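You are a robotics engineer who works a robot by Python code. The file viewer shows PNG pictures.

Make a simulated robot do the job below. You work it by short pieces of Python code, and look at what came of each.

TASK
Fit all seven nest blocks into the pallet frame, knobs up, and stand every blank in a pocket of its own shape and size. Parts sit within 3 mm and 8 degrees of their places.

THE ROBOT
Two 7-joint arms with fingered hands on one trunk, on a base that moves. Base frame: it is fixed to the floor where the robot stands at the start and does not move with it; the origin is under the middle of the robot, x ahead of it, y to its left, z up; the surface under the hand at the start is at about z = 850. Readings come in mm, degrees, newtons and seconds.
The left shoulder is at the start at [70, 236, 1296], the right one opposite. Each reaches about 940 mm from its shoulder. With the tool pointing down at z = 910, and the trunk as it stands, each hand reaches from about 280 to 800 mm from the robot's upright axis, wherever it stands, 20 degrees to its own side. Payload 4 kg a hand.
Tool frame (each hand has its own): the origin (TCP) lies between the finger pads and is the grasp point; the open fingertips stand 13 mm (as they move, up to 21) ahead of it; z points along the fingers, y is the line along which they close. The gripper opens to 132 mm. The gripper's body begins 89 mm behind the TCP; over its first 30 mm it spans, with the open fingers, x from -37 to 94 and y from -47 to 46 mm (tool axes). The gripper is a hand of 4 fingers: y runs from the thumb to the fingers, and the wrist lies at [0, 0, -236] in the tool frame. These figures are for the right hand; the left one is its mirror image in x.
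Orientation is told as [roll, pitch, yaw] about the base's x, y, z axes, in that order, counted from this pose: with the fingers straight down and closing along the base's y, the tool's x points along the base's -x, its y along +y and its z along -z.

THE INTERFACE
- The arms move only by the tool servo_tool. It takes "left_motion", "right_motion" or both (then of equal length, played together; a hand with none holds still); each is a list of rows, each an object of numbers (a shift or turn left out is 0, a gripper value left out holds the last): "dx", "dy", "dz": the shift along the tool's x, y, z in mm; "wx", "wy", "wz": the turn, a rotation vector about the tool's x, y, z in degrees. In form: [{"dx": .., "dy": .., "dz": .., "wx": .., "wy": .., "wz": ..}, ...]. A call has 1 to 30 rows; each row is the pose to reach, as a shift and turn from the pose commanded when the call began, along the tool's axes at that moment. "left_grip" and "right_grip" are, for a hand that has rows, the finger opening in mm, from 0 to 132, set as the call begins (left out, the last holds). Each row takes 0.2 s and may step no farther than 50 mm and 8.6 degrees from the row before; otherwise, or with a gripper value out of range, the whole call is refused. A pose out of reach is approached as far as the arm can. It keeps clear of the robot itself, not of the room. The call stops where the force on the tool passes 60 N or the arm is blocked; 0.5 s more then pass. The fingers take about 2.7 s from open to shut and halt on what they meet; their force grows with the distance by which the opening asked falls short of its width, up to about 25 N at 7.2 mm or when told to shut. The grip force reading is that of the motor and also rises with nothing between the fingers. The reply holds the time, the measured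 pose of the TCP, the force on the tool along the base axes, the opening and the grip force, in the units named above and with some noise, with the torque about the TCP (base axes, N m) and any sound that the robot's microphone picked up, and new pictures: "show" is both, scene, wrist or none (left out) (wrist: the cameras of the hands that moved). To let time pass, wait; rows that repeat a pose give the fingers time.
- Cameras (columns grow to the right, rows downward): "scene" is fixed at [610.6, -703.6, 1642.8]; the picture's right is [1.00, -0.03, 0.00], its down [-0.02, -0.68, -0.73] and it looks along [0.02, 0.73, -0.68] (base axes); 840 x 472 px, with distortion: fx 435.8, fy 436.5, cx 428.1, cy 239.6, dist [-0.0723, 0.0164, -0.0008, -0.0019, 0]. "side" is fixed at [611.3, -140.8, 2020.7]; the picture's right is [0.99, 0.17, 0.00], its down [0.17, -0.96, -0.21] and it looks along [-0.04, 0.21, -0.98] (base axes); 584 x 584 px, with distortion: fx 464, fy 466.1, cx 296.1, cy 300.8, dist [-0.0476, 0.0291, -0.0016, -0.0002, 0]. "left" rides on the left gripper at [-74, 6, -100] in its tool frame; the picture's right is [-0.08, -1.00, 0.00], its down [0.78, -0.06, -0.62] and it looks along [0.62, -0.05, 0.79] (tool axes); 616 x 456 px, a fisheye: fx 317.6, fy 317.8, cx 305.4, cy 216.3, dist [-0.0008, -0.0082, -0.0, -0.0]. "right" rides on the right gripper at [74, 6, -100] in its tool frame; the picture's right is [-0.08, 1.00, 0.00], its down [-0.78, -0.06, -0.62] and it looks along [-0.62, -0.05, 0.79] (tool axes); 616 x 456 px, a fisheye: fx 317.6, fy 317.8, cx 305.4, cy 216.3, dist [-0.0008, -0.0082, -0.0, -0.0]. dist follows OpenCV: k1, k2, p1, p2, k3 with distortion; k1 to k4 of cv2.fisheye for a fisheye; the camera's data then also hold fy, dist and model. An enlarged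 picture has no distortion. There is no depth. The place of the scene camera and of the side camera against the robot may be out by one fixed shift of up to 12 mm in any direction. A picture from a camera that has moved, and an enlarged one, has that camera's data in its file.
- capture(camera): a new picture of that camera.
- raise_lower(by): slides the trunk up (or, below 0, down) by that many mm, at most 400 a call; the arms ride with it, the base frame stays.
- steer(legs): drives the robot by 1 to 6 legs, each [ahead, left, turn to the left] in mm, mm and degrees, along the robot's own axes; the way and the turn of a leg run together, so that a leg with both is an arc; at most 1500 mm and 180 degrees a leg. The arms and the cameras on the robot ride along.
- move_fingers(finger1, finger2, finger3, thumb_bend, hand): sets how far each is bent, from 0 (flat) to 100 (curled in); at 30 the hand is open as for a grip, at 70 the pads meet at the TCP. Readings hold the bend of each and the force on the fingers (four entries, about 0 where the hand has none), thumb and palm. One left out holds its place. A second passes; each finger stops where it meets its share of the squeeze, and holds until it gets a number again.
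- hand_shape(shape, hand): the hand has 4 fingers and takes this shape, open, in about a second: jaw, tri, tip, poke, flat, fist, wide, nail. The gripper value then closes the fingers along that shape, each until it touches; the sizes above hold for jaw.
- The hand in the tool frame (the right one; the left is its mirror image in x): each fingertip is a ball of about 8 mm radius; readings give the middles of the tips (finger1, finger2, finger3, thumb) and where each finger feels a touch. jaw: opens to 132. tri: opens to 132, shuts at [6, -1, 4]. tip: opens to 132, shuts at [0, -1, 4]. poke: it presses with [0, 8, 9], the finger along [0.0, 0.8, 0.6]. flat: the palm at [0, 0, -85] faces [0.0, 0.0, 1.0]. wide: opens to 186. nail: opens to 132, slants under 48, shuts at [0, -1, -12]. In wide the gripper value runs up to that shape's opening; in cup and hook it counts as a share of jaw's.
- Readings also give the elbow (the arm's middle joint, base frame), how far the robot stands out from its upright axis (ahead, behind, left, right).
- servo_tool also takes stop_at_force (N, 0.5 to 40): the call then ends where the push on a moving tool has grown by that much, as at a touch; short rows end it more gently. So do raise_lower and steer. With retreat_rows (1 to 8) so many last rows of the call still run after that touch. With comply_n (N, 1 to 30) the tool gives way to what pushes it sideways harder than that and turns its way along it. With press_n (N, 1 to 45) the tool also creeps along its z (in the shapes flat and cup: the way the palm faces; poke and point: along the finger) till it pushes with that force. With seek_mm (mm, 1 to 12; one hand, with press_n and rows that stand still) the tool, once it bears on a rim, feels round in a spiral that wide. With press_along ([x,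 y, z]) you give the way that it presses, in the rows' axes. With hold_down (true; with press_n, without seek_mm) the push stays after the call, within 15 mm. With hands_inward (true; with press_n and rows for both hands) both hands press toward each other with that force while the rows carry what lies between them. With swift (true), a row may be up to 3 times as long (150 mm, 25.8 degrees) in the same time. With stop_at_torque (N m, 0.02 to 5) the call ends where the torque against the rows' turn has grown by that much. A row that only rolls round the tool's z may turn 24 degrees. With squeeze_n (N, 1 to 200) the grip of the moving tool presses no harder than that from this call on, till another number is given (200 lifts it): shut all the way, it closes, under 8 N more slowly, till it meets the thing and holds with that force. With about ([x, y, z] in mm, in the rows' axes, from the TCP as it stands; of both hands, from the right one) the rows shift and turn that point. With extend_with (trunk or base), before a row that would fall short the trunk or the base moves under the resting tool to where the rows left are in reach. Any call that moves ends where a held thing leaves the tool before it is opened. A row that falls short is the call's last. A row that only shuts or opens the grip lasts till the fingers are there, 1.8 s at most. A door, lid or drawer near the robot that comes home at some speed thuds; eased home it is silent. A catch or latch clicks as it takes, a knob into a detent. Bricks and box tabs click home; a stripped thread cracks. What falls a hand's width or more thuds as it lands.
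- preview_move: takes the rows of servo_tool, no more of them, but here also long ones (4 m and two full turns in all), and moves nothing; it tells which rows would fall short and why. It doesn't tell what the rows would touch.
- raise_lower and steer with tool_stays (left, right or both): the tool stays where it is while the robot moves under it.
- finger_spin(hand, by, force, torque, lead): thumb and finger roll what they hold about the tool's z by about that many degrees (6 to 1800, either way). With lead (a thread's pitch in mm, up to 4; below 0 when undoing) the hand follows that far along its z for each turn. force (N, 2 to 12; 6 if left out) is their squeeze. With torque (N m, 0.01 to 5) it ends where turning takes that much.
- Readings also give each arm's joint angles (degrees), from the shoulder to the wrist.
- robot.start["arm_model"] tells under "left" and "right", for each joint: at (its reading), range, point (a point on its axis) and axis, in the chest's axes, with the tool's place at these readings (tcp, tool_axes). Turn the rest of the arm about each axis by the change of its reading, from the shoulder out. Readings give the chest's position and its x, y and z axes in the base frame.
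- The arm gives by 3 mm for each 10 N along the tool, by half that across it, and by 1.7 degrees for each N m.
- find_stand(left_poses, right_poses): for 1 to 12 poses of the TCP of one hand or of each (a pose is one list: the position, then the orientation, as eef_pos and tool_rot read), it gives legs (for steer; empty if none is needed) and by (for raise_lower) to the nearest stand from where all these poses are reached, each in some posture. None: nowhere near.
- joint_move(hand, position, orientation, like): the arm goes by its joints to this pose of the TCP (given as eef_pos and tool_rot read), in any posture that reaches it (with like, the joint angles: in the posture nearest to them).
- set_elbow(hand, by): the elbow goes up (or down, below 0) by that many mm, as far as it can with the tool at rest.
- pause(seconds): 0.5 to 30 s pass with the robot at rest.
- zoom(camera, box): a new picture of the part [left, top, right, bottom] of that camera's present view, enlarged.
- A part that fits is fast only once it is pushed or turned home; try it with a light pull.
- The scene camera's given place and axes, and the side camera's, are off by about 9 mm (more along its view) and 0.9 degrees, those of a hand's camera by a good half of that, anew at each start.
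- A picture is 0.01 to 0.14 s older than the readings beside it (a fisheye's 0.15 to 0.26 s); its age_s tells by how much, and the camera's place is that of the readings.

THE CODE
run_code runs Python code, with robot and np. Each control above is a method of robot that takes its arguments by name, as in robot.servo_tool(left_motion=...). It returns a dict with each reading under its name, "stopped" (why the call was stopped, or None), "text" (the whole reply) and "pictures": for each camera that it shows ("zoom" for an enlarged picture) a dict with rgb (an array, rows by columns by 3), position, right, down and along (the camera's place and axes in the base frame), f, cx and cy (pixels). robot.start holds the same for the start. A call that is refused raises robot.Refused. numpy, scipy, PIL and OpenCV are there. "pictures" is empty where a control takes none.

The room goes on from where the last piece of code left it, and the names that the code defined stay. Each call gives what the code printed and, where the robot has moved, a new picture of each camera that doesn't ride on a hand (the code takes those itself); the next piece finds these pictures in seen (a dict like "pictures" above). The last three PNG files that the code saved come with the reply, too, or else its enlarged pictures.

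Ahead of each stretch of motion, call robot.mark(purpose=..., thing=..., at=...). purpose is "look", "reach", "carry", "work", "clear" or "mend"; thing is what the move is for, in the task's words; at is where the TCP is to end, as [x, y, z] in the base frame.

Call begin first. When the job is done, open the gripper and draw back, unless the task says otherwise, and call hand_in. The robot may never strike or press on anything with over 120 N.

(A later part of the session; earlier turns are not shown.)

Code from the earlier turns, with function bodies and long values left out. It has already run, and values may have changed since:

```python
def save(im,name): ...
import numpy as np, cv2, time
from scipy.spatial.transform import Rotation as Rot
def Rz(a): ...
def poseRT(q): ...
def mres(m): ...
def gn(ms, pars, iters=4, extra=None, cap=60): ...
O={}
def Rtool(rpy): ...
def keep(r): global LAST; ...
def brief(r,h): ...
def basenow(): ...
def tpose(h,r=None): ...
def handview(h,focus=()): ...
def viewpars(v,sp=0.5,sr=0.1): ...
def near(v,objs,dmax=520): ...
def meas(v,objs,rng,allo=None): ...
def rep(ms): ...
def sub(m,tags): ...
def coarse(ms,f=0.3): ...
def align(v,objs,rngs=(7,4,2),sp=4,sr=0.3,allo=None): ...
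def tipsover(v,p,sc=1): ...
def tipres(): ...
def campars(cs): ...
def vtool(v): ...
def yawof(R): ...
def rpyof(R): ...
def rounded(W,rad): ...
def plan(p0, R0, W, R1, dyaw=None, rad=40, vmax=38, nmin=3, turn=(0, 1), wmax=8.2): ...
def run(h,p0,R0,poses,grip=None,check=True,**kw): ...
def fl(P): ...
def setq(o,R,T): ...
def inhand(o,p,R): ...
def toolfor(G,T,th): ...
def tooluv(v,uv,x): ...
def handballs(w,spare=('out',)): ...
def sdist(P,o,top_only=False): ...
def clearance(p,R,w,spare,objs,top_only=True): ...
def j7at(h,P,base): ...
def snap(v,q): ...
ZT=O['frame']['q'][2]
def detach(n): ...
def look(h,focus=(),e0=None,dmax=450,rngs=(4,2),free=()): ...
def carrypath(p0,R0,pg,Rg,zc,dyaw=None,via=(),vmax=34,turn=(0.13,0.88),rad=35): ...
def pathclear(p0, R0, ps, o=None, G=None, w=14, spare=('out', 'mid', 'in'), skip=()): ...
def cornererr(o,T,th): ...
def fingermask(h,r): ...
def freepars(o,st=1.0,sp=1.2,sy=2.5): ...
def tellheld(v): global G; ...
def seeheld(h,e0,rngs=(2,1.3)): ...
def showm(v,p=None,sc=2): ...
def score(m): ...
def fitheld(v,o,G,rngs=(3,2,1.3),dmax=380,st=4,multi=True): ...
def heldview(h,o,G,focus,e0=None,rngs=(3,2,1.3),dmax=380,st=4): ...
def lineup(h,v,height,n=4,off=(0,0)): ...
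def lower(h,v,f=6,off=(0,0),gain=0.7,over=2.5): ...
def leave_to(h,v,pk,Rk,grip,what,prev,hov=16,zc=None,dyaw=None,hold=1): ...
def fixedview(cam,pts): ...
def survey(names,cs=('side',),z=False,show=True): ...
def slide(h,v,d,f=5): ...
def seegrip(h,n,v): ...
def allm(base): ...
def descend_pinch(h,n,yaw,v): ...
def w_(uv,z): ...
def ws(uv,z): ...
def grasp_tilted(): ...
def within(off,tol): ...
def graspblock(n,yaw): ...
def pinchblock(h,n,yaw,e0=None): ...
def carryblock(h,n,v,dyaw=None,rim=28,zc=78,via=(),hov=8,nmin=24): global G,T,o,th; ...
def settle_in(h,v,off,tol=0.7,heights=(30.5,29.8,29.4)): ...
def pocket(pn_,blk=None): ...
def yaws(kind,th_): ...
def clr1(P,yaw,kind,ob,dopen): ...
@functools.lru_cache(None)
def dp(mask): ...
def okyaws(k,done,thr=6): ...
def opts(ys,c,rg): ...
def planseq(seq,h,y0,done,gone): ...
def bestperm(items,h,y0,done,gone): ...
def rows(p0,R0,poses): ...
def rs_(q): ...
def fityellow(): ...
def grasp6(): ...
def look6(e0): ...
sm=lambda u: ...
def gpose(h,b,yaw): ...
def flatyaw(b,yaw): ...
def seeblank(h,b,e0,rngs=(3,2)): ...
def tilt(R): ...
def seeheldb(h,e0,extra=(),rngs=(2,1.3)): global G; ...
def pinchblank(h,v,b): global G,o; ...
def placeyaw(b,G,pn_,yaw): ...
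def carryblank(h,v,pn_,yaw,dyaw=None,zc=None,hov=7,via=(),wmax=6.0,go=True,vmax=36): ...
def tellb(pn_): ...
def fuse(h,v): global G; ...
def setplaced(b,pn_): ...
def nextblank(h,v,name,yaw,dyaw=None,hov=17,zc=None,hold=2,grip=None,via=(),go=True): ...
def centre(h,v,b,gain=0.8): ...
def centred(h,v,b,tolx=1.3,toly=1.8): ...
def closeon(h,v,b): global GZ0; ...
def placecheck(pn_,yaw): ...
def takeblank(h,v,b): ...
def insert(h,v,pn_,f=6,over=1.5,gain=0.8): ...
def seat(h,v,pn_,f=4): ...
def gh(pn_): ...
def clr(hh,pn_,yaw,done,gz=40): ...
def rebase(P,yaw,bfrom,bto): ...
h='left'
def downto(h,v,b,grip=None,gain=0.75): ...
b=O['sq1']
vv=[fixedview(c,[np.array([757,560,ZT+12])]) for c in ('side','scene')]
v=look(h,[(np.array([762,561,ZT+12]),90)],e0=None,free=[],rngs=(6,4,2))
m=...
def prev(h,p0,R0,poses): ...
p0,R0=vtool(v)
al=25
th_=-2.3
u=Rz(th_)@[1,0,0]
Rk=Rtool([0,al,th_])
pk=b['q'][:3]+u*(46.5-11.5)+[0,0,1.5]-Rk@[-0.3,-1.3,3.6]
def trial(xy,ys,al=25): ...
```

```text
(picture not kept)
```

```python
for xy,ys in (((885,515),40),((885,515),33),((885,515),47),((870,515),40)): print(xy,ys,trial(np.array(xy,float),ys),trial(np.array(xy,float),ys,20))
ps=plan(p0,R0,[np.r_[pk[:2],ZT+75],pk+[0,0,24]],Rk,rad=40,vmax=26,wmax=6,turn=(0,0.85))
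for p,R in ps: print(p,np.round(rpyof(R),1))
robot.mark(purpose='mend',thing='square blank that fell',at=fl(pk))
run(h,p0,R0,ps,grip=44)
def seelying(e0):
    v=look(h,[(poseRT(b['q'])[1]+poseRT(b['q'])[0][:,2]*23,110)],e0=e0,free=[b],rngs=(4,2))
    p,R=vtool(v); Rb,Tb=poseRT(b['q']); pin=p+R@[-0.3,-1.3,3.6]
    print(b['q'],'pinch point in blank (x=down, y, along)',Rb.T@(pin-Tb),'rpy',np.round(rpyof(R),1)); return v
v=seelying(v['e'])
save(showm(v,None,2),'a.png'); save(showm(v,v['pics'][-1],1),'b.png')
```

```text
(885, 515) 40 every row is in reach every row is in reach
(885, 515) 33 every row is in reach every row is in reach
(885, 515) 47 every row is in reach every row is in reach
(870, 515) 40 every row is in reach every row is in reach
[821.5  535.31 975.9 ] [ 0.2  1.  21.2]
[817.81 537.39 971.91] [ 0.2  3.8 18.5]
[811.67 540.86 965.26] [ 0.2  6.6 15.8]
[804.3  545.02 957.28] [ 0.1  9.4 13. ]
[797.02 549.13 949.2 ] [ 0.1 12.2 10.3]
[790.31 552.92 940.49] [ 0.1 15.   7.5]
[784.43 556.24 931.03] [ 0.1 17.8  4.8]
[779.75 558.89 920.73] [ 0.  20.6  2.1]
[776.69 560.62 909.66] [ 0.  23.4 -0.7]
[775.76 561.14 900.05] [ 0.  25.  -2.3]
[775.72 561.17 894.23] [ 0.  25.  -2.3]
[775.72 561.17 892.29] [ 0.  25.  -2.3]
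t 255.8 stopped None | pos [775.0, 564.0, 891.8] rot [0.0, 25.0, -2.4] F [0.0, -0.4, -0.4] M [0.02, 0.01, -0.03] w 43.6 gf 0.0 
   tips [0.0, 30.1, 5.8] [-0.1, -31.9, 3.9] ff [0.0, 0.0, 0.0, 0.0, 0.0, 0.0] q [89.2, 42.8, -141.9, 46.9, -75.6, 39.2, -173.2]
    ["left joints allow a turn about the tool's z of: [0.0, -350.0]"]
[('rl1', 80, 0.07), ('rs1', 79, 0.06), ('hex1', 18, 0.15), ('sq1', 69, 0.21)]
e [ 0.17 -0.6   3.2  -0.    0.02  0.01]
[740.04 562.09 863.4    0.    90.    -3.33] pinch point in blank (x=down, y, along) [-27.71  -2.28  34.12] rpy [-0.2 24.9 -2.4]
at 256 s; pictures: scene, side, a.png, b.png
```

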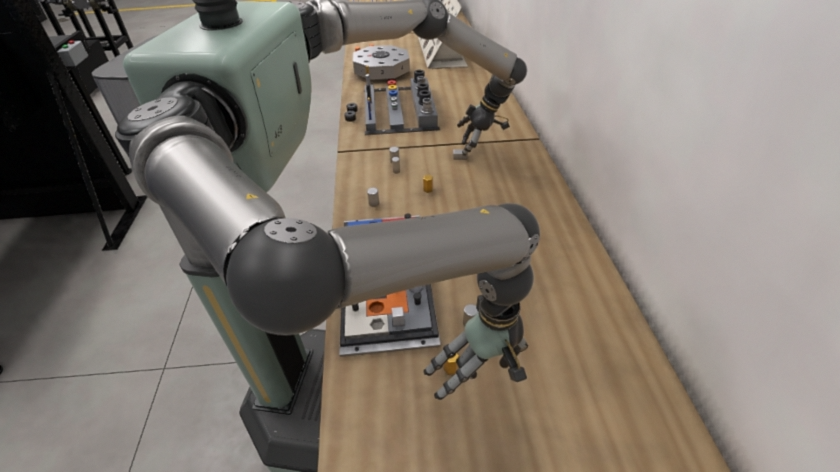

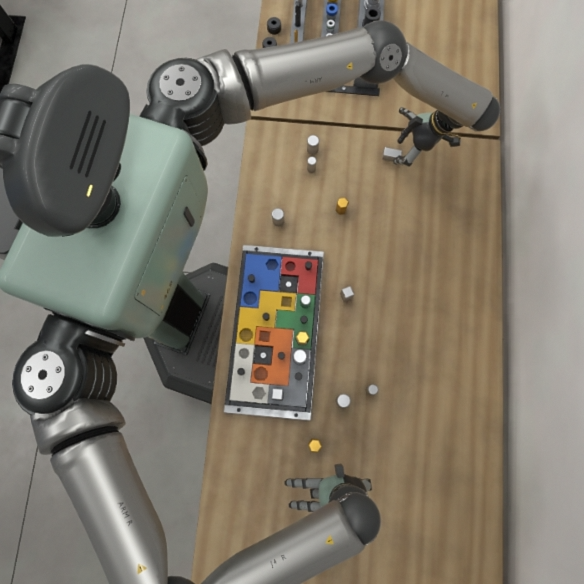

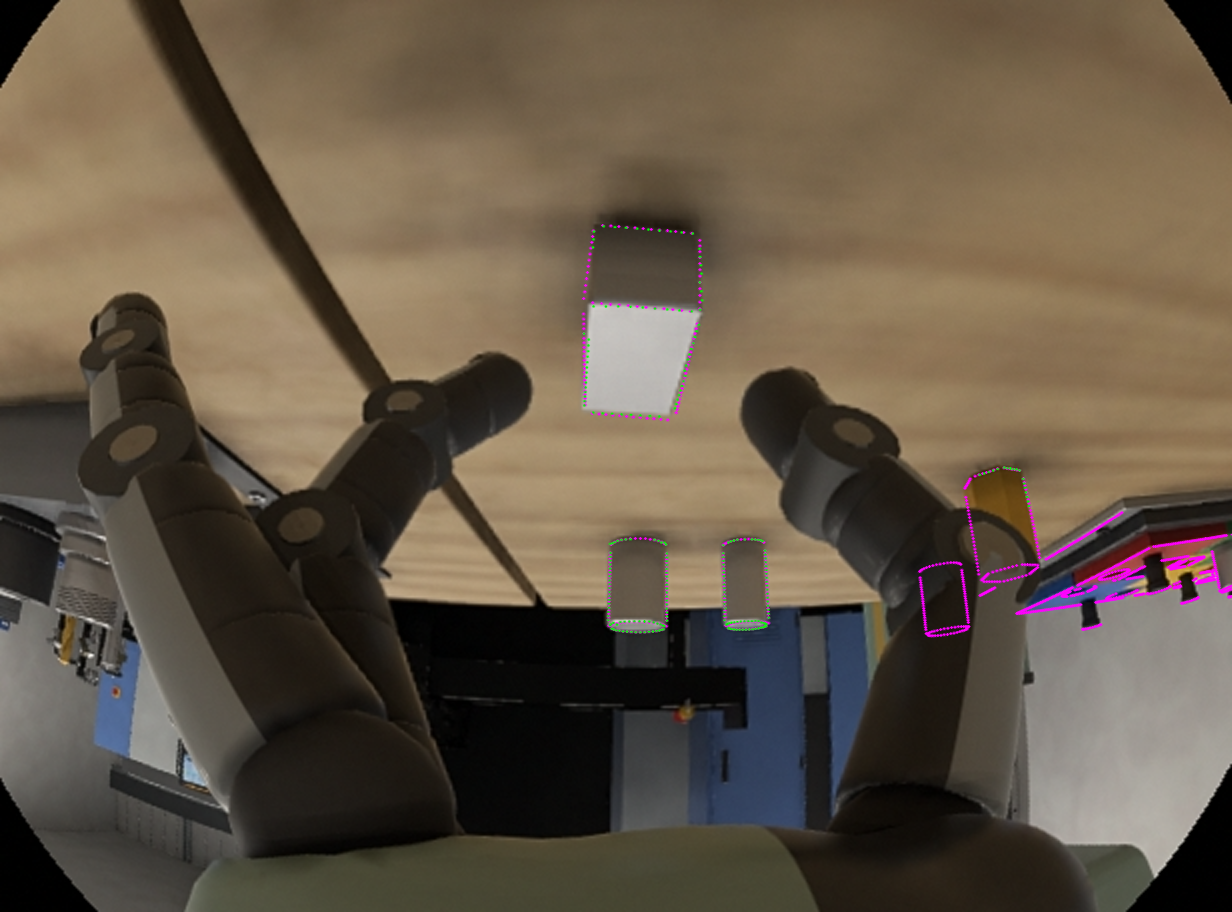

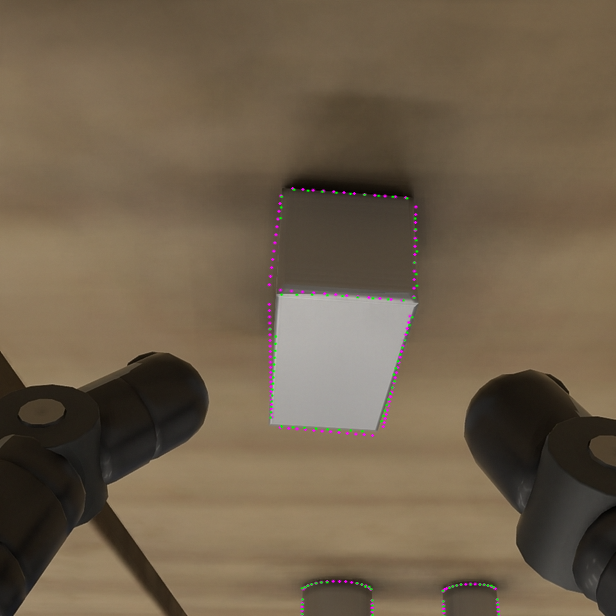

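```python
p0,R0=vtool(v); d=np.array([0.6,1.6,-25.5])
ps=[(p0+d*[1,1,f],R0) for f in (0.2,0.4,0.6,0.8,1)]
print(prev(h,p0,R0,ps)[:200])
robot.mark(purpose='mend',thing='square blank that fell',at=fl(p0+d))
run(h,p0,R0,ps,stop_at_force=6)
v=seelying(v['e'])
save(showm(v,None,2),'a.png'); save(showm(v,v['pics'][-1],1),'b.png')
```

```text
every row is in reach
left fingertips at the last pose, as now bent (base frame): [[808.0, 667.0, 868.0], [777.0, 595.0, 862.0], [767.0, 667.0, 888.0], [774.0, 533.0, 863.0]]
t 257.3 stopped None | pos [778.2, 565.0, 866.4] rot [0.0, 24.9, -2.5] F [-0.3, 0.3, -0.2] M [-0.04, -0.05, -0.04] w 43.6 gf 0.1 
   tips [0.0, 30.1, 5.8] [-0.1, -31.9, 3.9] ff [0.1, 0.0, 0.0, 0.0, 0.1, 0.1] q [84.3, 40.1, -143.0, 41.3, -72.5, 42.3, -173.2]
    ["left joints allow a turn about the tool's z of: [0.0, -350.0]"]
[('rl1', 77, 0.12), ('rs1', 76, 0.08), ('sq1', 70, 0.28)]
e [-1.22 -0.86  2.15 -0.    0.    0.04]
[740.4  561.89 863.4    0.    90.    -2.46] pinch point in blank (x=down, y, along) [ 0.36  1.63 35.61] rpy [-0.1 24.8 -2.4]
at 257 s; pictures: scene, side, a.png, b.png
```

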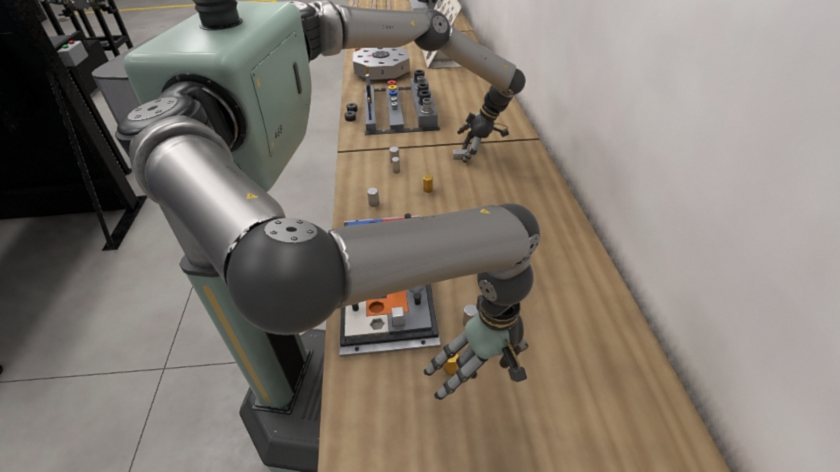

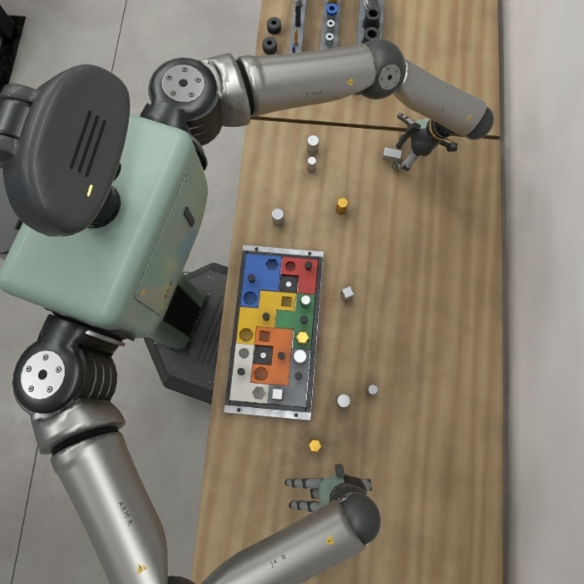

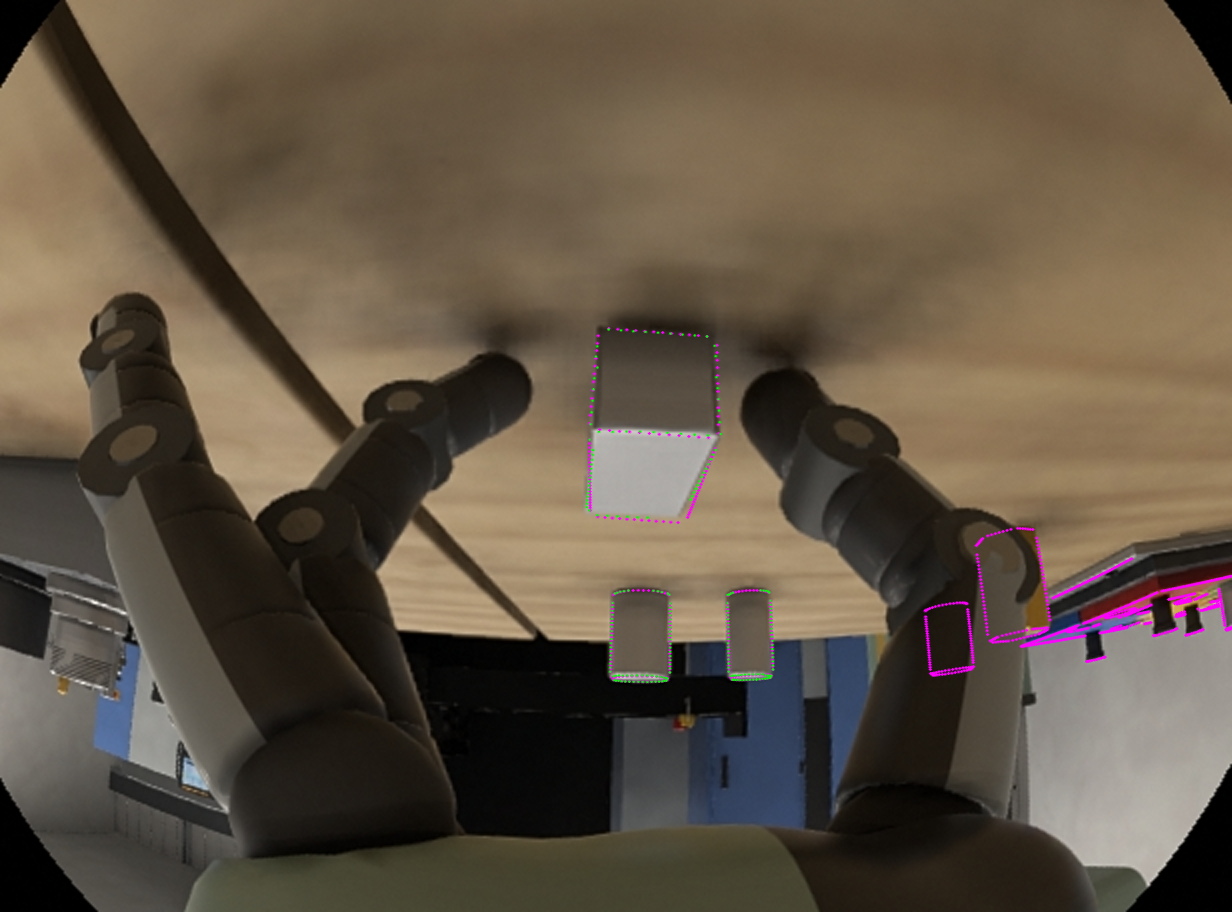

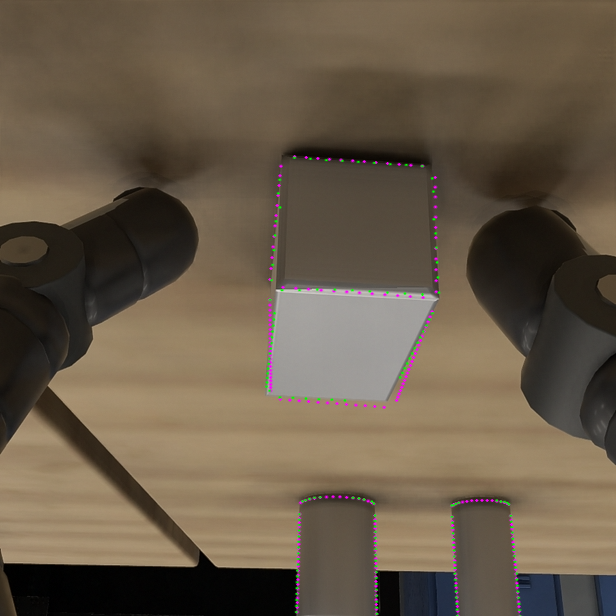

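```python
o=b; G=inhand(b,*vtool(v))
robot.mark(purpose='mend',thing='square blank that fell',at=fl(vtool(v)[0]))
r=keep(robot.move_fingers(hand='left',finger1=1,finger3=1,finger2=74,thumb_bend=74)); brief(r,h); print(r['left_fingertips'],r['left_bend'],r.get('left_touch'))
def seeside(e0):
    global G
    v=look(h,[(tpose(h)[0]+tpose(h)[1]@[0,0,10],120)],e0=e0,free=[],rngs=(3,2)) if False else heldview(h,o,G,[(tpose(h)[0]+tpose(h)[1]@[5,0,10],120)],e0=e0,rngs=(3,2,1.3))
    p,R=vtool(v); G2=inhand(o,p,R); Rb,Tb=poseRT(o['q']); pin=p+R@[-0.3,-1.3,3.6]
    print(o['q'],'axis',Rb[:,2],'pinch in blank',Rb.T@(pin-Tb),'slip deg',np.degrees(Rot.from_matrix(G2[0]@G[0].T).as_rotvec()),'rpy',np.round(rpyof(R),1)); return v,G2
v=seelying(v['e'])
save(showm(v,None,2),'a.png'); save(showm(v,v['pics'][-1],1),'b.png')
```

```text
t 258.5 stopped None | pos [778.0, 563.8, 868.0] rot [0.1, 24.9, -2.4] F [-0.4, -0.8, 2.5] M [0.03, 0.0, 0.03] w 100.5 gf 12.0 
   tips [0.0, 25.4, 7.0] [-0.1, -9.9, 3.7] ff [0.1, 11.6, 0.0, 0.1, 12.9, 0.1] q [84.4, 40.1, -142.9, 41.4, -72.6, 42.2, -173.1]
[[-23.0, 102.8, -11.7], [0.0, 25.4, 7.0], [22.6, 101.9, -12.4], [-0.1, -9.9, 3.7]] [1.0, 59.0, 1.0, 70.0] [None, [0.1, 20.6, 5.9], None, [0.4, -2.7, 4.8]]
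[('rl1', 78, 0.13), ('rs1', 77, 0.08), ('hex1', 30, 0.03), ('sq1', 19, 0.09)]
e [ 0.3  -0.46  1.24 -0.02  0.05  0.01]
[739.63 561.58 863.4    0.    90.    -1.19] pinch point in blank (x=down, y, along) [-0.26  0.86 36.67] rpy [-0.1 24.8 -2.4]
at 259 s; pictures: scene, side, a.png, b.png
```

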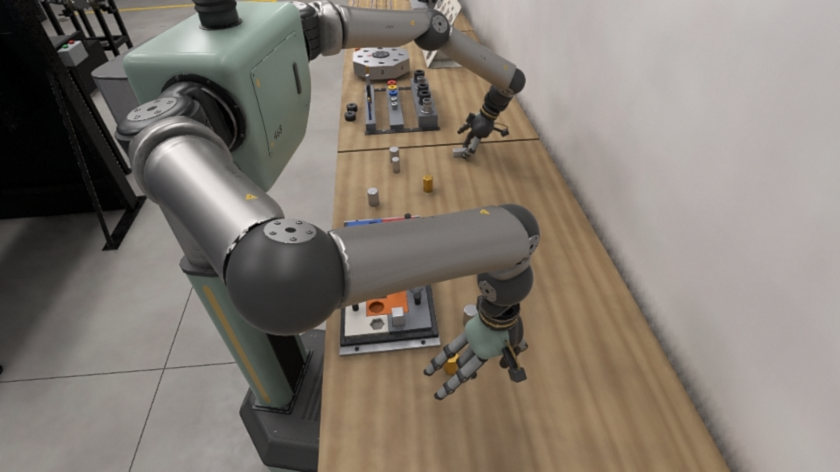

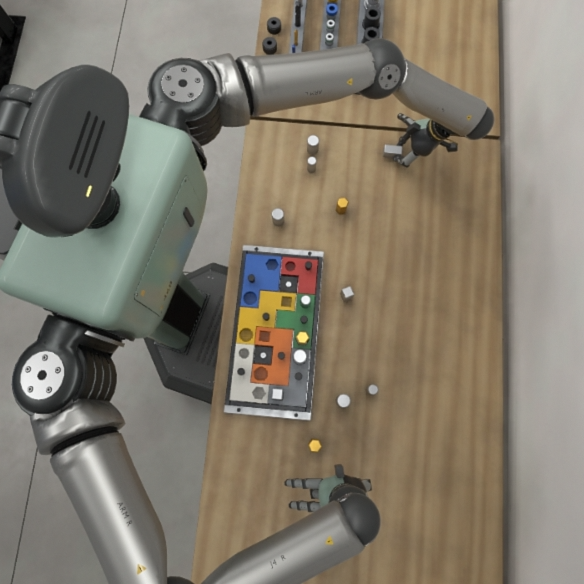

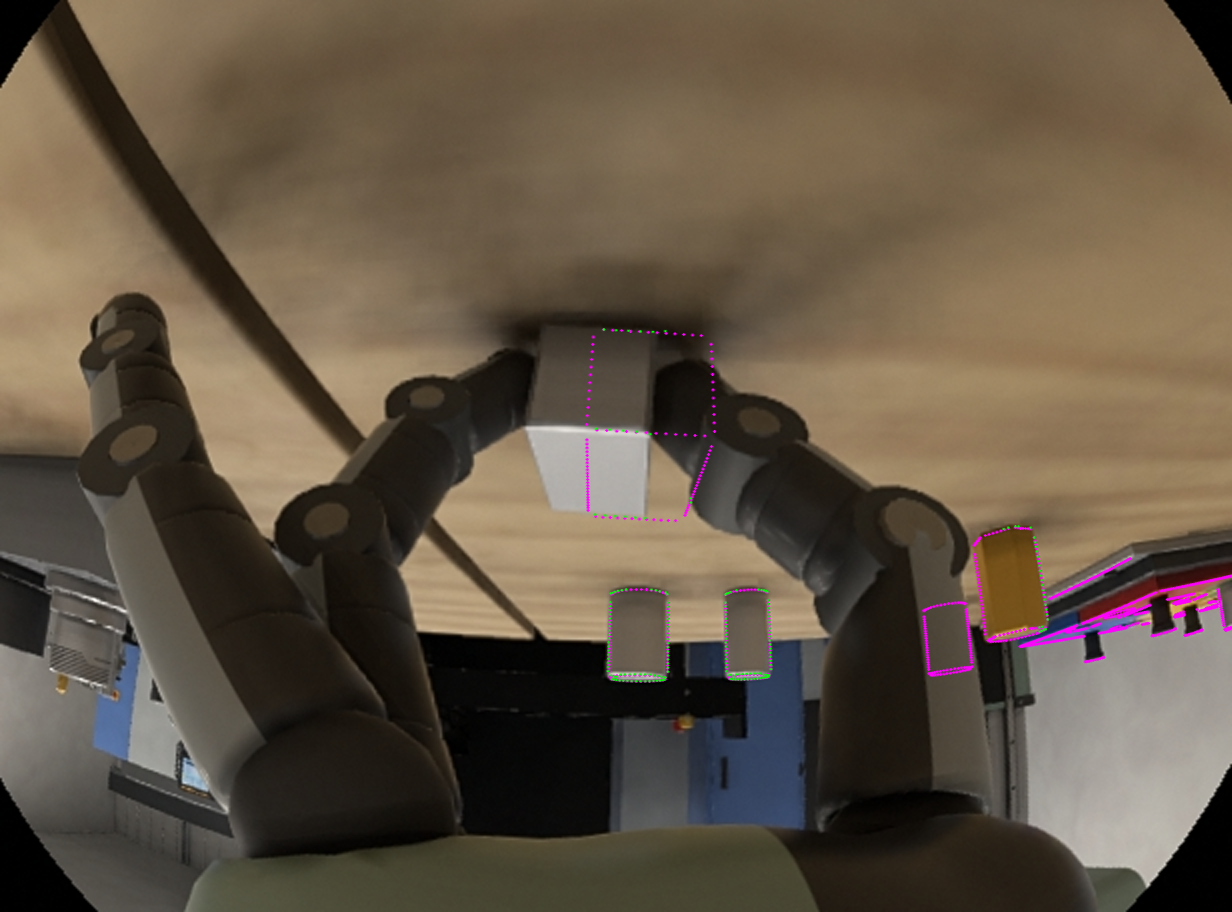

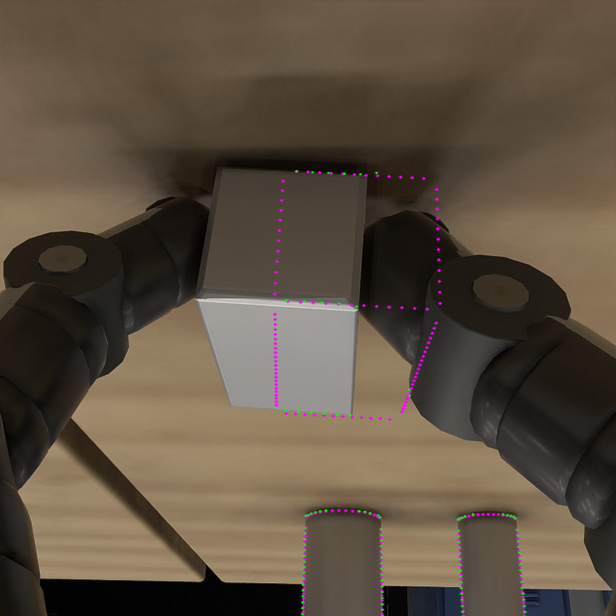

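```python
b['q'][1]+=11.5
v=seelying(v['e']); v=seelying(v['e'])
G=inhand(b,*vtool(v)); print(G)
save(showm(v,v['pics'][-1],1),'b.png')
p0,R0=vtool(v); Rb0,Tb0=poseRT(b['q']); pinb=np.array([0,0,36.0]); pin0=Tb0+Rb0@pinb
tgt=np.array([885,515,ZT]); ys=40
# blank pose along the way: pitch 90 -> 0, heading th -> ys
N=20; ps=[]
s=lambda t:(lambda t:t*t*(3-2*t))(np.clip(t,0,1))
for i in range(1,N+1):
    t=i/N; f=np.clip((t-0.08)/0.87,0,1); f=0.65*f+0.35*s(f)
    Rb=Rot.from_euler('xyz',[0,90*(1-f),b['q'][5]+(ys-b['q'][5])*f],degrees=True).as_matrix()
    z=ZT+12+(50-12)*s(t/0.3)+(43-50)*s((t-0.7)/0.3)
    pin=np.r_[pin0[:2]+(tgt[:2]-pin0[:2])*s((t-0.05)/0.95),z]
    R=Rb@G[0].T; p=pin-Rb@pinb-R@G[1]; ps.append((p,R))
    low=min((pin-Rb@pinb+Rb@np.array([a,c,e]))[2] for a in(-12,12) for c in(-12,12) for e in(0,46.5))-ZT
    sp=min((p+R@np.array(a))[2] for a in ([23,103,-12],[-23,103,-12],[0,25,7],[0,-10,4]))-8-ZT
    print(np.round(p,1),np.round(rpyof(R),1),'blank low',round(low,1),'tips low',round(sp,1))
print(prev(h,p0,R0,ps)[:200])
rr=rows(p0,R0,ps); Rs_=[R0]+[a[1] for a in ps]; print(max(np.degrees(Rot.from_matrix(Rs_[i].T@Rs_[i+1]).magnitude()) for i in range(N)))
```

```text
[('rl1', 79, 0.11), ('rs1', 78, 0.1), ('hex1', 32, 0.06), ('sq1', 54, 0.2)]
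e [ 0.21 -0.46  1.47 -0.01  0.02  0.02]
[739.53 572.19 863.4    0.    90.    -0.26] pinch point in blank (x=down, y, along) [-0.36 -9.75 36.71] rpy [-0.1 24.7 -2.3]
[('rl1', 78, 0.12), ('rs1', 80, 0.09), ('hex1', 33, 0.06), ('sq1', 57, 0.23)]
e [ 0.19 -0.56  1.43 -0.01  0.02  0.  ]
[739.55 572.01 863.4    0.    90.     0.03] pinch point in blank (x=down, y, along) [-0.38 -9.65 36.67] rpy [-0.1 24.8 -2.4]
(array([[-0.42,  0.04, -0.91],
       [ 0.  ,  1.  ,  0.04],
       [ 0.91,  0.02, -0.42]]), array([33.18,  6.85, 19.44]))
[777.5 563.6 869.9] [-0.1 24.8 -2.3] blank low 2.8 tips low 4.2
[778.4 563.2 877. ] [-0.  23.4 -1.7] blank low 9.0 tips low 11.2
[780.9 561.9 886.3] [ 0.1 19.5  0.1] blank low 15.7 tips low 20.4
[784.8 559.9 895.5] [ 0.3 15.1  2.1] blank low 22.3 tips low 29.6
[789.9 557.3 902.7] [ 0.5 10.2  4.3] blank low 26.5 tips low 36.7
[796.1 554.  905.6] [0.7 4.9 6.7] blank low 26.5 tips low 39.5
[803.2 550.4 905.6] [ 0.9 -0.6  9.1] blank low 23.7 tips low 39.6
[810.9 546.3 905.6] [ 1.1 -6.4 11.7] blank low 21.1 tips low 39.8
[819.1 542.  905.5] [  1.4 -12.3  14.3] blank low 18.7 tips low 39.9
[827.6 537.5 905.4] [  1.6 -18.4  16.9] blank low 16.6 tips low 40.1
[836.3 532.9 905.3] [  1.9 -24.5  19.5] blank low 14.9 tips low 40.3
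[844.8 528.4 905.1] [  2.2 -30.5  22.1] blank low 13.6 tips low 40.5
[853.1 524.  904.9] [  2.5 -36.4  24.5] blank low 12.7 tips low 40.8
[861.  519.8 904.6] [  2.8 -42.1  26.8] blank low 12.2 tips low 41.0
[868.2 516.1 903.8] [  3.2 -47.5  29. ] blank low 11.5 tips low 39.6
[874.5 512.8 902.3] [  3.7 -52.6  30.9] blank low 10.4 tips low 36.0
[879.9 510.  900.3] [  4.3 -57.3  32.5] blank low 9.2 tips low 32.2
[884.  507.9 898.4] [  4.9 -61.5  33.9] blank low 8.1 tips low 28.7
[886.6 506.6 896.8] [  5.6 -65.1  34.9] blank low 7.5 tips low 25.8
[887.5 506.1 896.3] [  5.6 -65.1  34.9] blank low 7.0 tips low 25.3
every row is in reach
left fingertips at the last pose, as now bent (base frame): [[822.0, 584.0, 926.0], [876.0, 531.0, 894.0], [806.0, 573.0, 884.0], [896.0, 501.0, 893.0]]
6.644653337833671
at 259 s; pictures: scene, side, b.png
```

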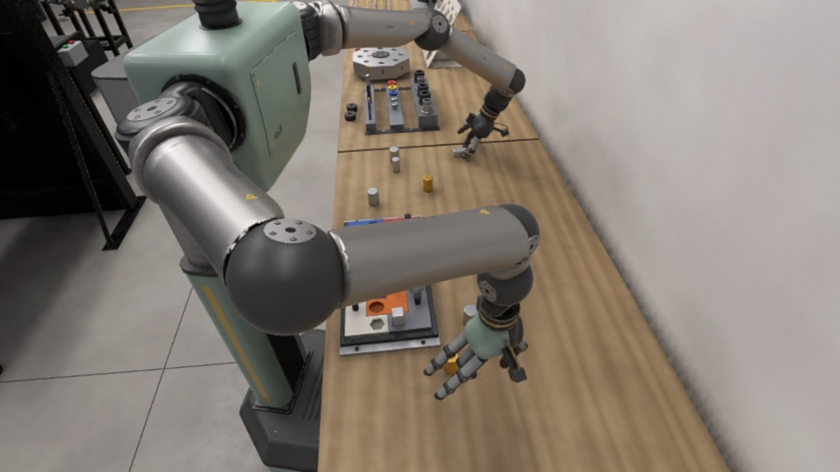

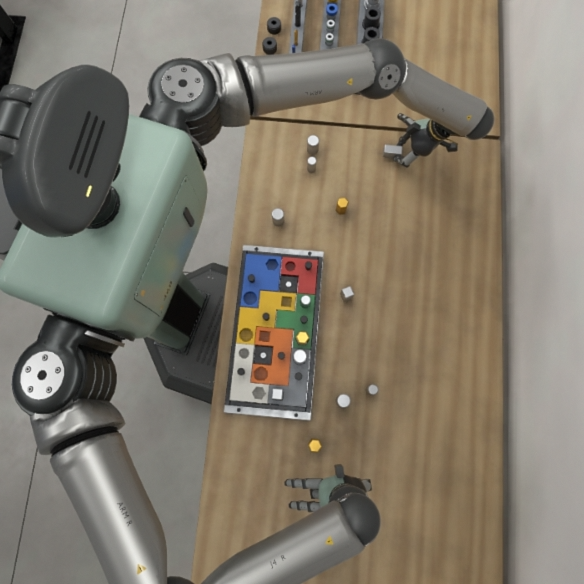

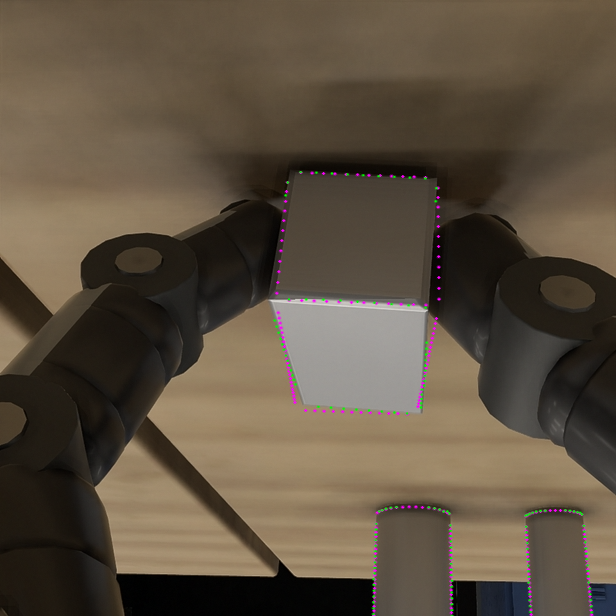

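```python
robot.mark(purpose='mend',thing='square blank that fell',at=fl(ps[-1][0]-[0,0,7]))
r=run(h,p0,R0,ps); print(r['left_fingertips'],r.get('left_touch'))
v,G2=seeside(v['e'])
save(showm(v,v['pics'][-1],1),'b.png')
P=o['q'][:3]+[0,0,25]
vv=[fixedview(c,[P]) for c in ('side','scene')]
for w in vv: w['ms']=[]
save(showm(vv[0],vv[0]['pics'][-1],1),'a.png'); save(showm(vv[1],vv[1]['pics'][-1],1),'c.png')
```

```text
t 262.8 stopped None | pos [886.4, 506.8, 896.3] rot [5.6, -65.2, 34.5] F [-0.4, 0.1, -1.2] M [-0.02, 0.03, -0.03] w 100.8 gf 12.0 
   tips [0.0, 25.4, 7.0] [0.5, -9.2, 3.7] ff [0.0, 11.5, 0.0, 0.0, 11.7, 0.1] q [74.3, 57.6, -121.5, 97.6, -30.5, -78.7, -109.1]
    ["left joints allow a turn about the tool's z of: [110.0, -360.0]"]
[[-23.0, 102.8, -11.7], [0.0, 25.4, 7.0], [22.6, 101.9, -12.4], [0.5, -9.2, 3.7]] [None, [-0.4, 20.6, 6.3], None, [-0.1, -2.2, 4.3]]
scores [158, 137, 160, 141, 162]
[('sq1', 63, 0.05)]
e [-0.04  0.36 -0.2   0.    0.    0.  ] sd [1.57 1.58 1.61 0.1  0.1  0.1  1.59 1.6  1.67 0.9  1.04 0.88]
[885.64 516.91 858.17  -0.52  -3.28  37.08] axis [-0.06  0.01  1.  ] pinch in blank [ -0.1  -10.37  35.7 ] slip deg [ 3.15 -2.17 -1.16] rpy [  5.4 -65.3  34.5]
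at 263 s; pictures: scene, side, b.png, a.png, c.png
```

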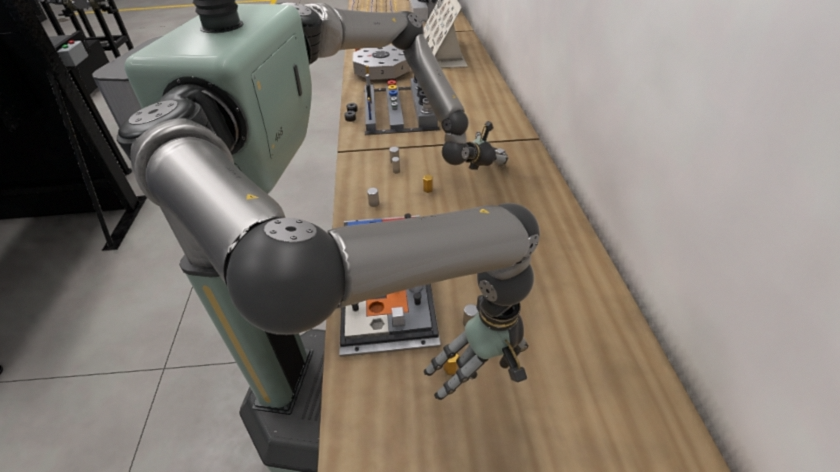

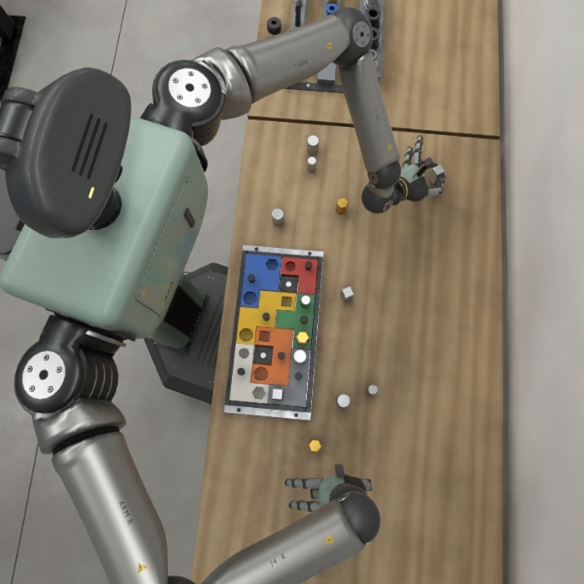

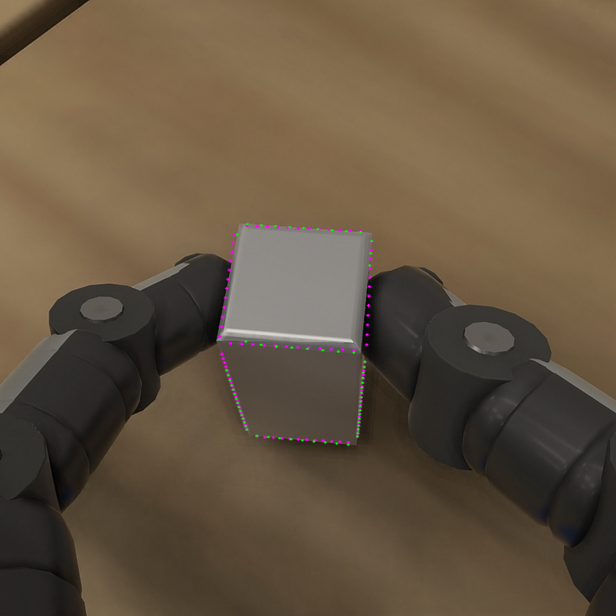

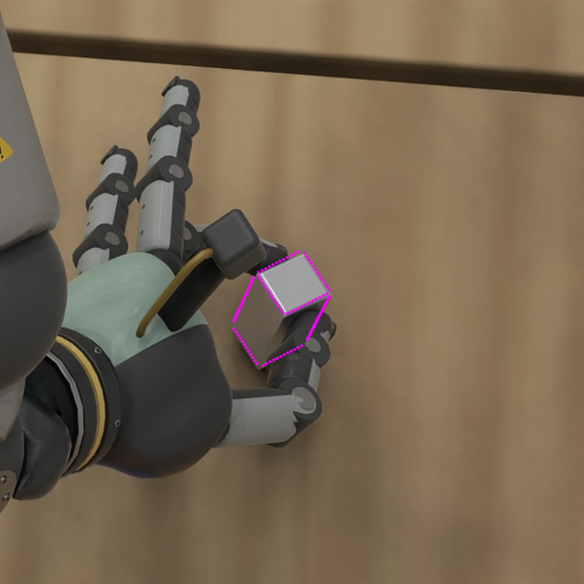

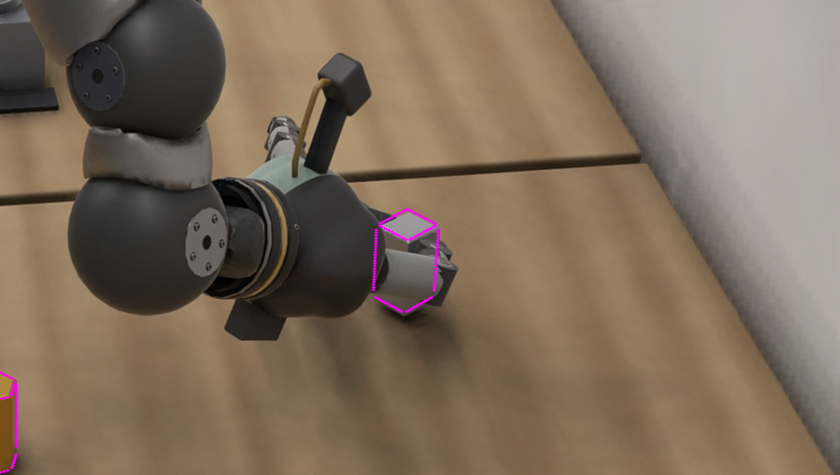

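```python
G=G2; p0,R0=vtool(v); Rb,Tb=poseRT(o['q']); a=Rb[:,2]
Rc=Rot.from_rotvec(np.cross(a,[0,0,1])*0.85).as_matrix(); Rg=Rc@R0; pg=Tb-Rg@G[1]; dz=Tb[2]-ZT+2.0
ps=[(pg-[0,0,dz*f],Rg) for f in (0.25,0.55,0.8,1)]
robot.mark(purpose='mend',thing='square blank that fell',at=fl(pg-[0,0,dz-2]))
r=run(h,p0,R0,ps,stop_at_force=4)
v,G2=seeside(v['e'])
vv=[fixedview(c,[o['q'][:3]+[0,0,25]]) for c in ('side','scene')]
for w in vv: w['ms']=[]
save(showm(v,v['pics'][-1],1),'b.png'); save(showm(vv[0],vv[0]['pics'][-1],1),'a.png'); save(showm(vv[1],vv[1]['pics'][-1],1),'c.png')
```

```text
t 264.2 stopped stopped in row 4 (left hand): the force on the tool changed by as much as was asked; the commanded pose now lies on the row's line, as far along as the tool got | pos [889.1, 506.2, 890.6] rot [10.2, -63.1, 30.3] F [-0.6, -0.7, 1.4] M [0.06, -0.03, -0.01] w 100.8 gf 11.8 
   tips [0.0, 25.4, 7.0] [0.5, -9.2, 3.7] ff [0.1, 11.4, 0.0, 0.0, 11.9, 0.1] q [71.3, 57.6, -116.4, 96.1, -34.4, -77.2, -110.5]
    ["left joints allow a turn about the tool's z of: [110.0, -360.0]", "stopped in row 4 (left hand): the force on the tool changed by as much as was asked; the commanded pose now lies on the row's line, as far along as the tool got"]
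scores [175, 173, 90, 168, 175]
[('sq1', 64, 0.04)]
e [ 0.4   0.3  -0.05  0.   -0.    0.  ] sd [1.57 1.58 1.62 0.1  0.1  0.1  1.59 1.6  1.7  0.91 1.11 0.85]
[884.91 517.66 852.69   0.55  -1.26  36.13] axis [-0.02 -0.01  1.  ] pinch in blank [  0.09 -10.46  35.46] slip deg [ 0.8  -1.08  0.32] rpy [  9.9 -63.2  30.5]
at 264 s; pictures: scene, side, b.png, a.png, c.png
```

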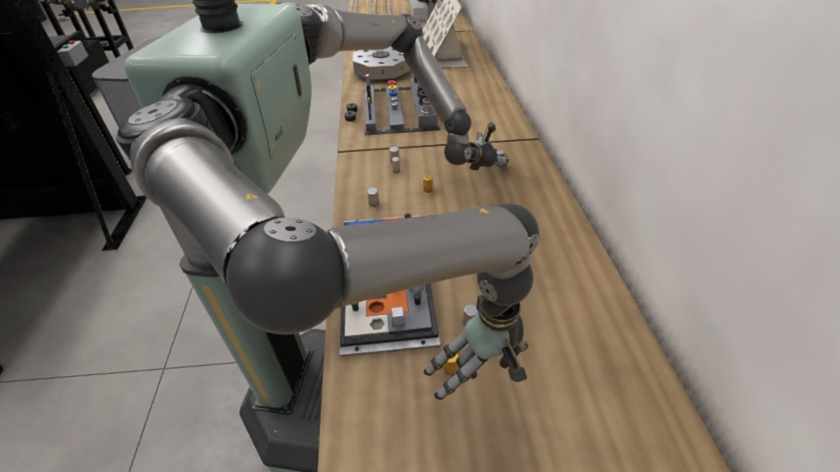

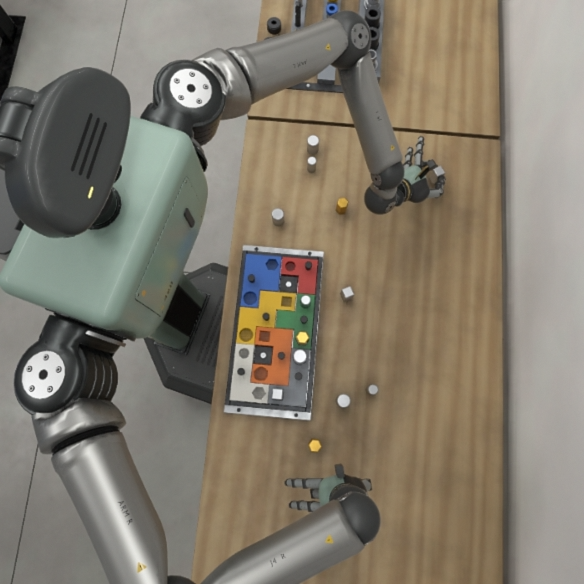

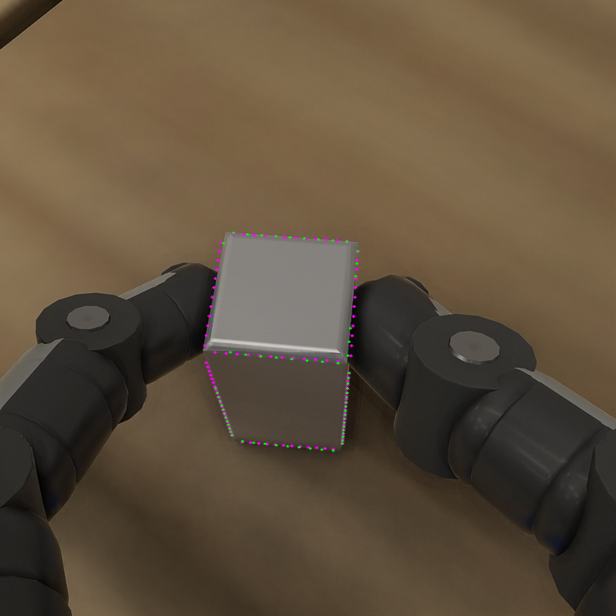

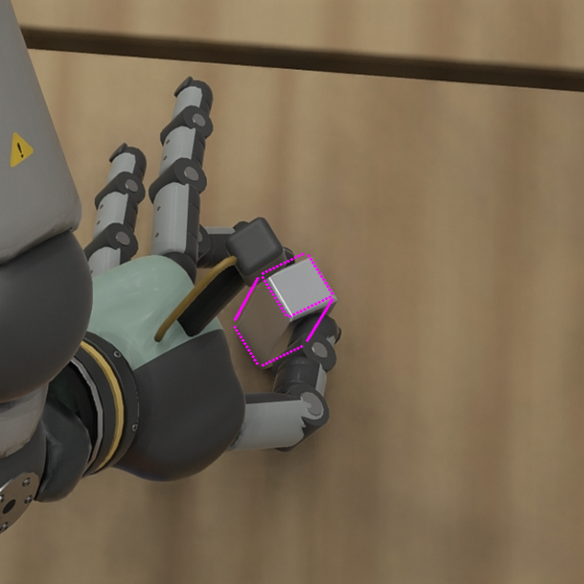

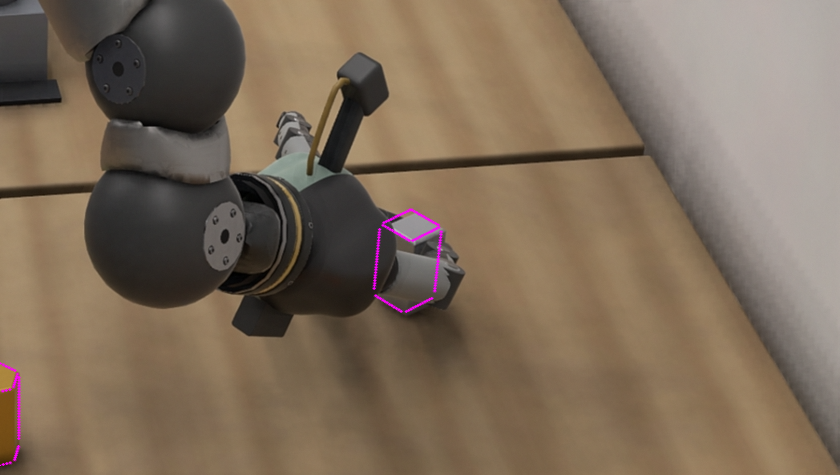

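```python
p0,R0=vtool(v); b['q'][2:5]=[ZT,0,0]
GZ=40.0
pk,Rk=gpose(h,b,flatyaw(b,36)); rv=Rot.from_matrix(Rk@R0.T).as_rotvec(); N=10
pin0=p0+R0@[0,0,4]; pin1=pk+Rk@[0,0,4]
ps=[(p0,R0)]*2
for i in range(1,N+1):
    t=i/N; f=0.6*t+0.4*s(t); R=Rot.from_rotvec(rv*f).as_matrix()@R0
    ps.append((pin0+(pin1-pin0)*s(t*1.6)+[0,0,3*np.sin(np.pi*t)]-R@[0,0,4],R))
Rs_=[R0]+[a[1] for a in ps]; print(max(np.degrees(Rot.from_matrix(Rs_[i].T@Rs_[i+1]).magnitude()) for i in range(len(ps))))
for p,R in ps: print(np.round(R.T@(b['q'][:3]+[0,0,36]-p),1),end=' ')
robot.mark(purpose='mend',thing='square blank that fell',at=fl(pk))
r=run(h,p0,R0,ps,grip=54); print(r['left_shape'],r['left_fingertips'])
vv=survey(['sq1'],cs=('side','scene'))
v=seeblank(h,b,None,rngs=(5,3,2))
save(showm(v,None,2),'a.png')
```

```text
7.584544930708812
[0.6 8.8 5.5] [0.6 8.8 5.5] [1.2 8.1 5.9] [1.6 6.3 6.2] [1.7 3.9 6.5] [1.5 1.5 6.8] [ 1.2 -0.4  6.8] [ 0.7 -1.4  6.8] [ 0.2 -1.4  6.4] [-0.2 -1.3  5.8] [-0.4 -1.3  5. ] [-0.5 -1.3  4. ] t 268.3 stopped None | pos [885.4, 515.9, 892.6] rot [0.0, 0.2, 36.2] F [0.0, 0.3, 0.4] M [0.0, 0.02, 0.0] w 53.5 gf 0.0 
   tips [0.0, 34.5, 5.9] [0.1, -36.2, 4.1] ff [0.1, 0.1, 0.0, 0.0, 0.0, 0.0] q [77.1, 54.8, -93.8, 56.4, -73.8, 1.8, -132.5]
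    ["left joints allow a turn about the tool's z of: [60.0, -310.0]"]
tip [[-23.0, 102.8, -11.7], [0.0, 34.5, 5.9], [22.6, 101.9, -12.4], [0.1, -36.2, 4.1]]
sq1 [886.28 516.62 851.35   0.     0.    34.51] [('side', 81, 0.19), ('scene', 81, 0.15)]
[('hex1', 36, 0.27), ('sq1', 54, 0.04)]
e [ 0.99 -1.92  0.   -0.01 -0.01  0.06]
sq1 [886.45 516.46 851.35   0.     0.    35.  ] in tool [-1.45  0.29 40.02] yaw 36.4 flat yaw 35.0
at 268 s; pictures: scene, side, a.png
```

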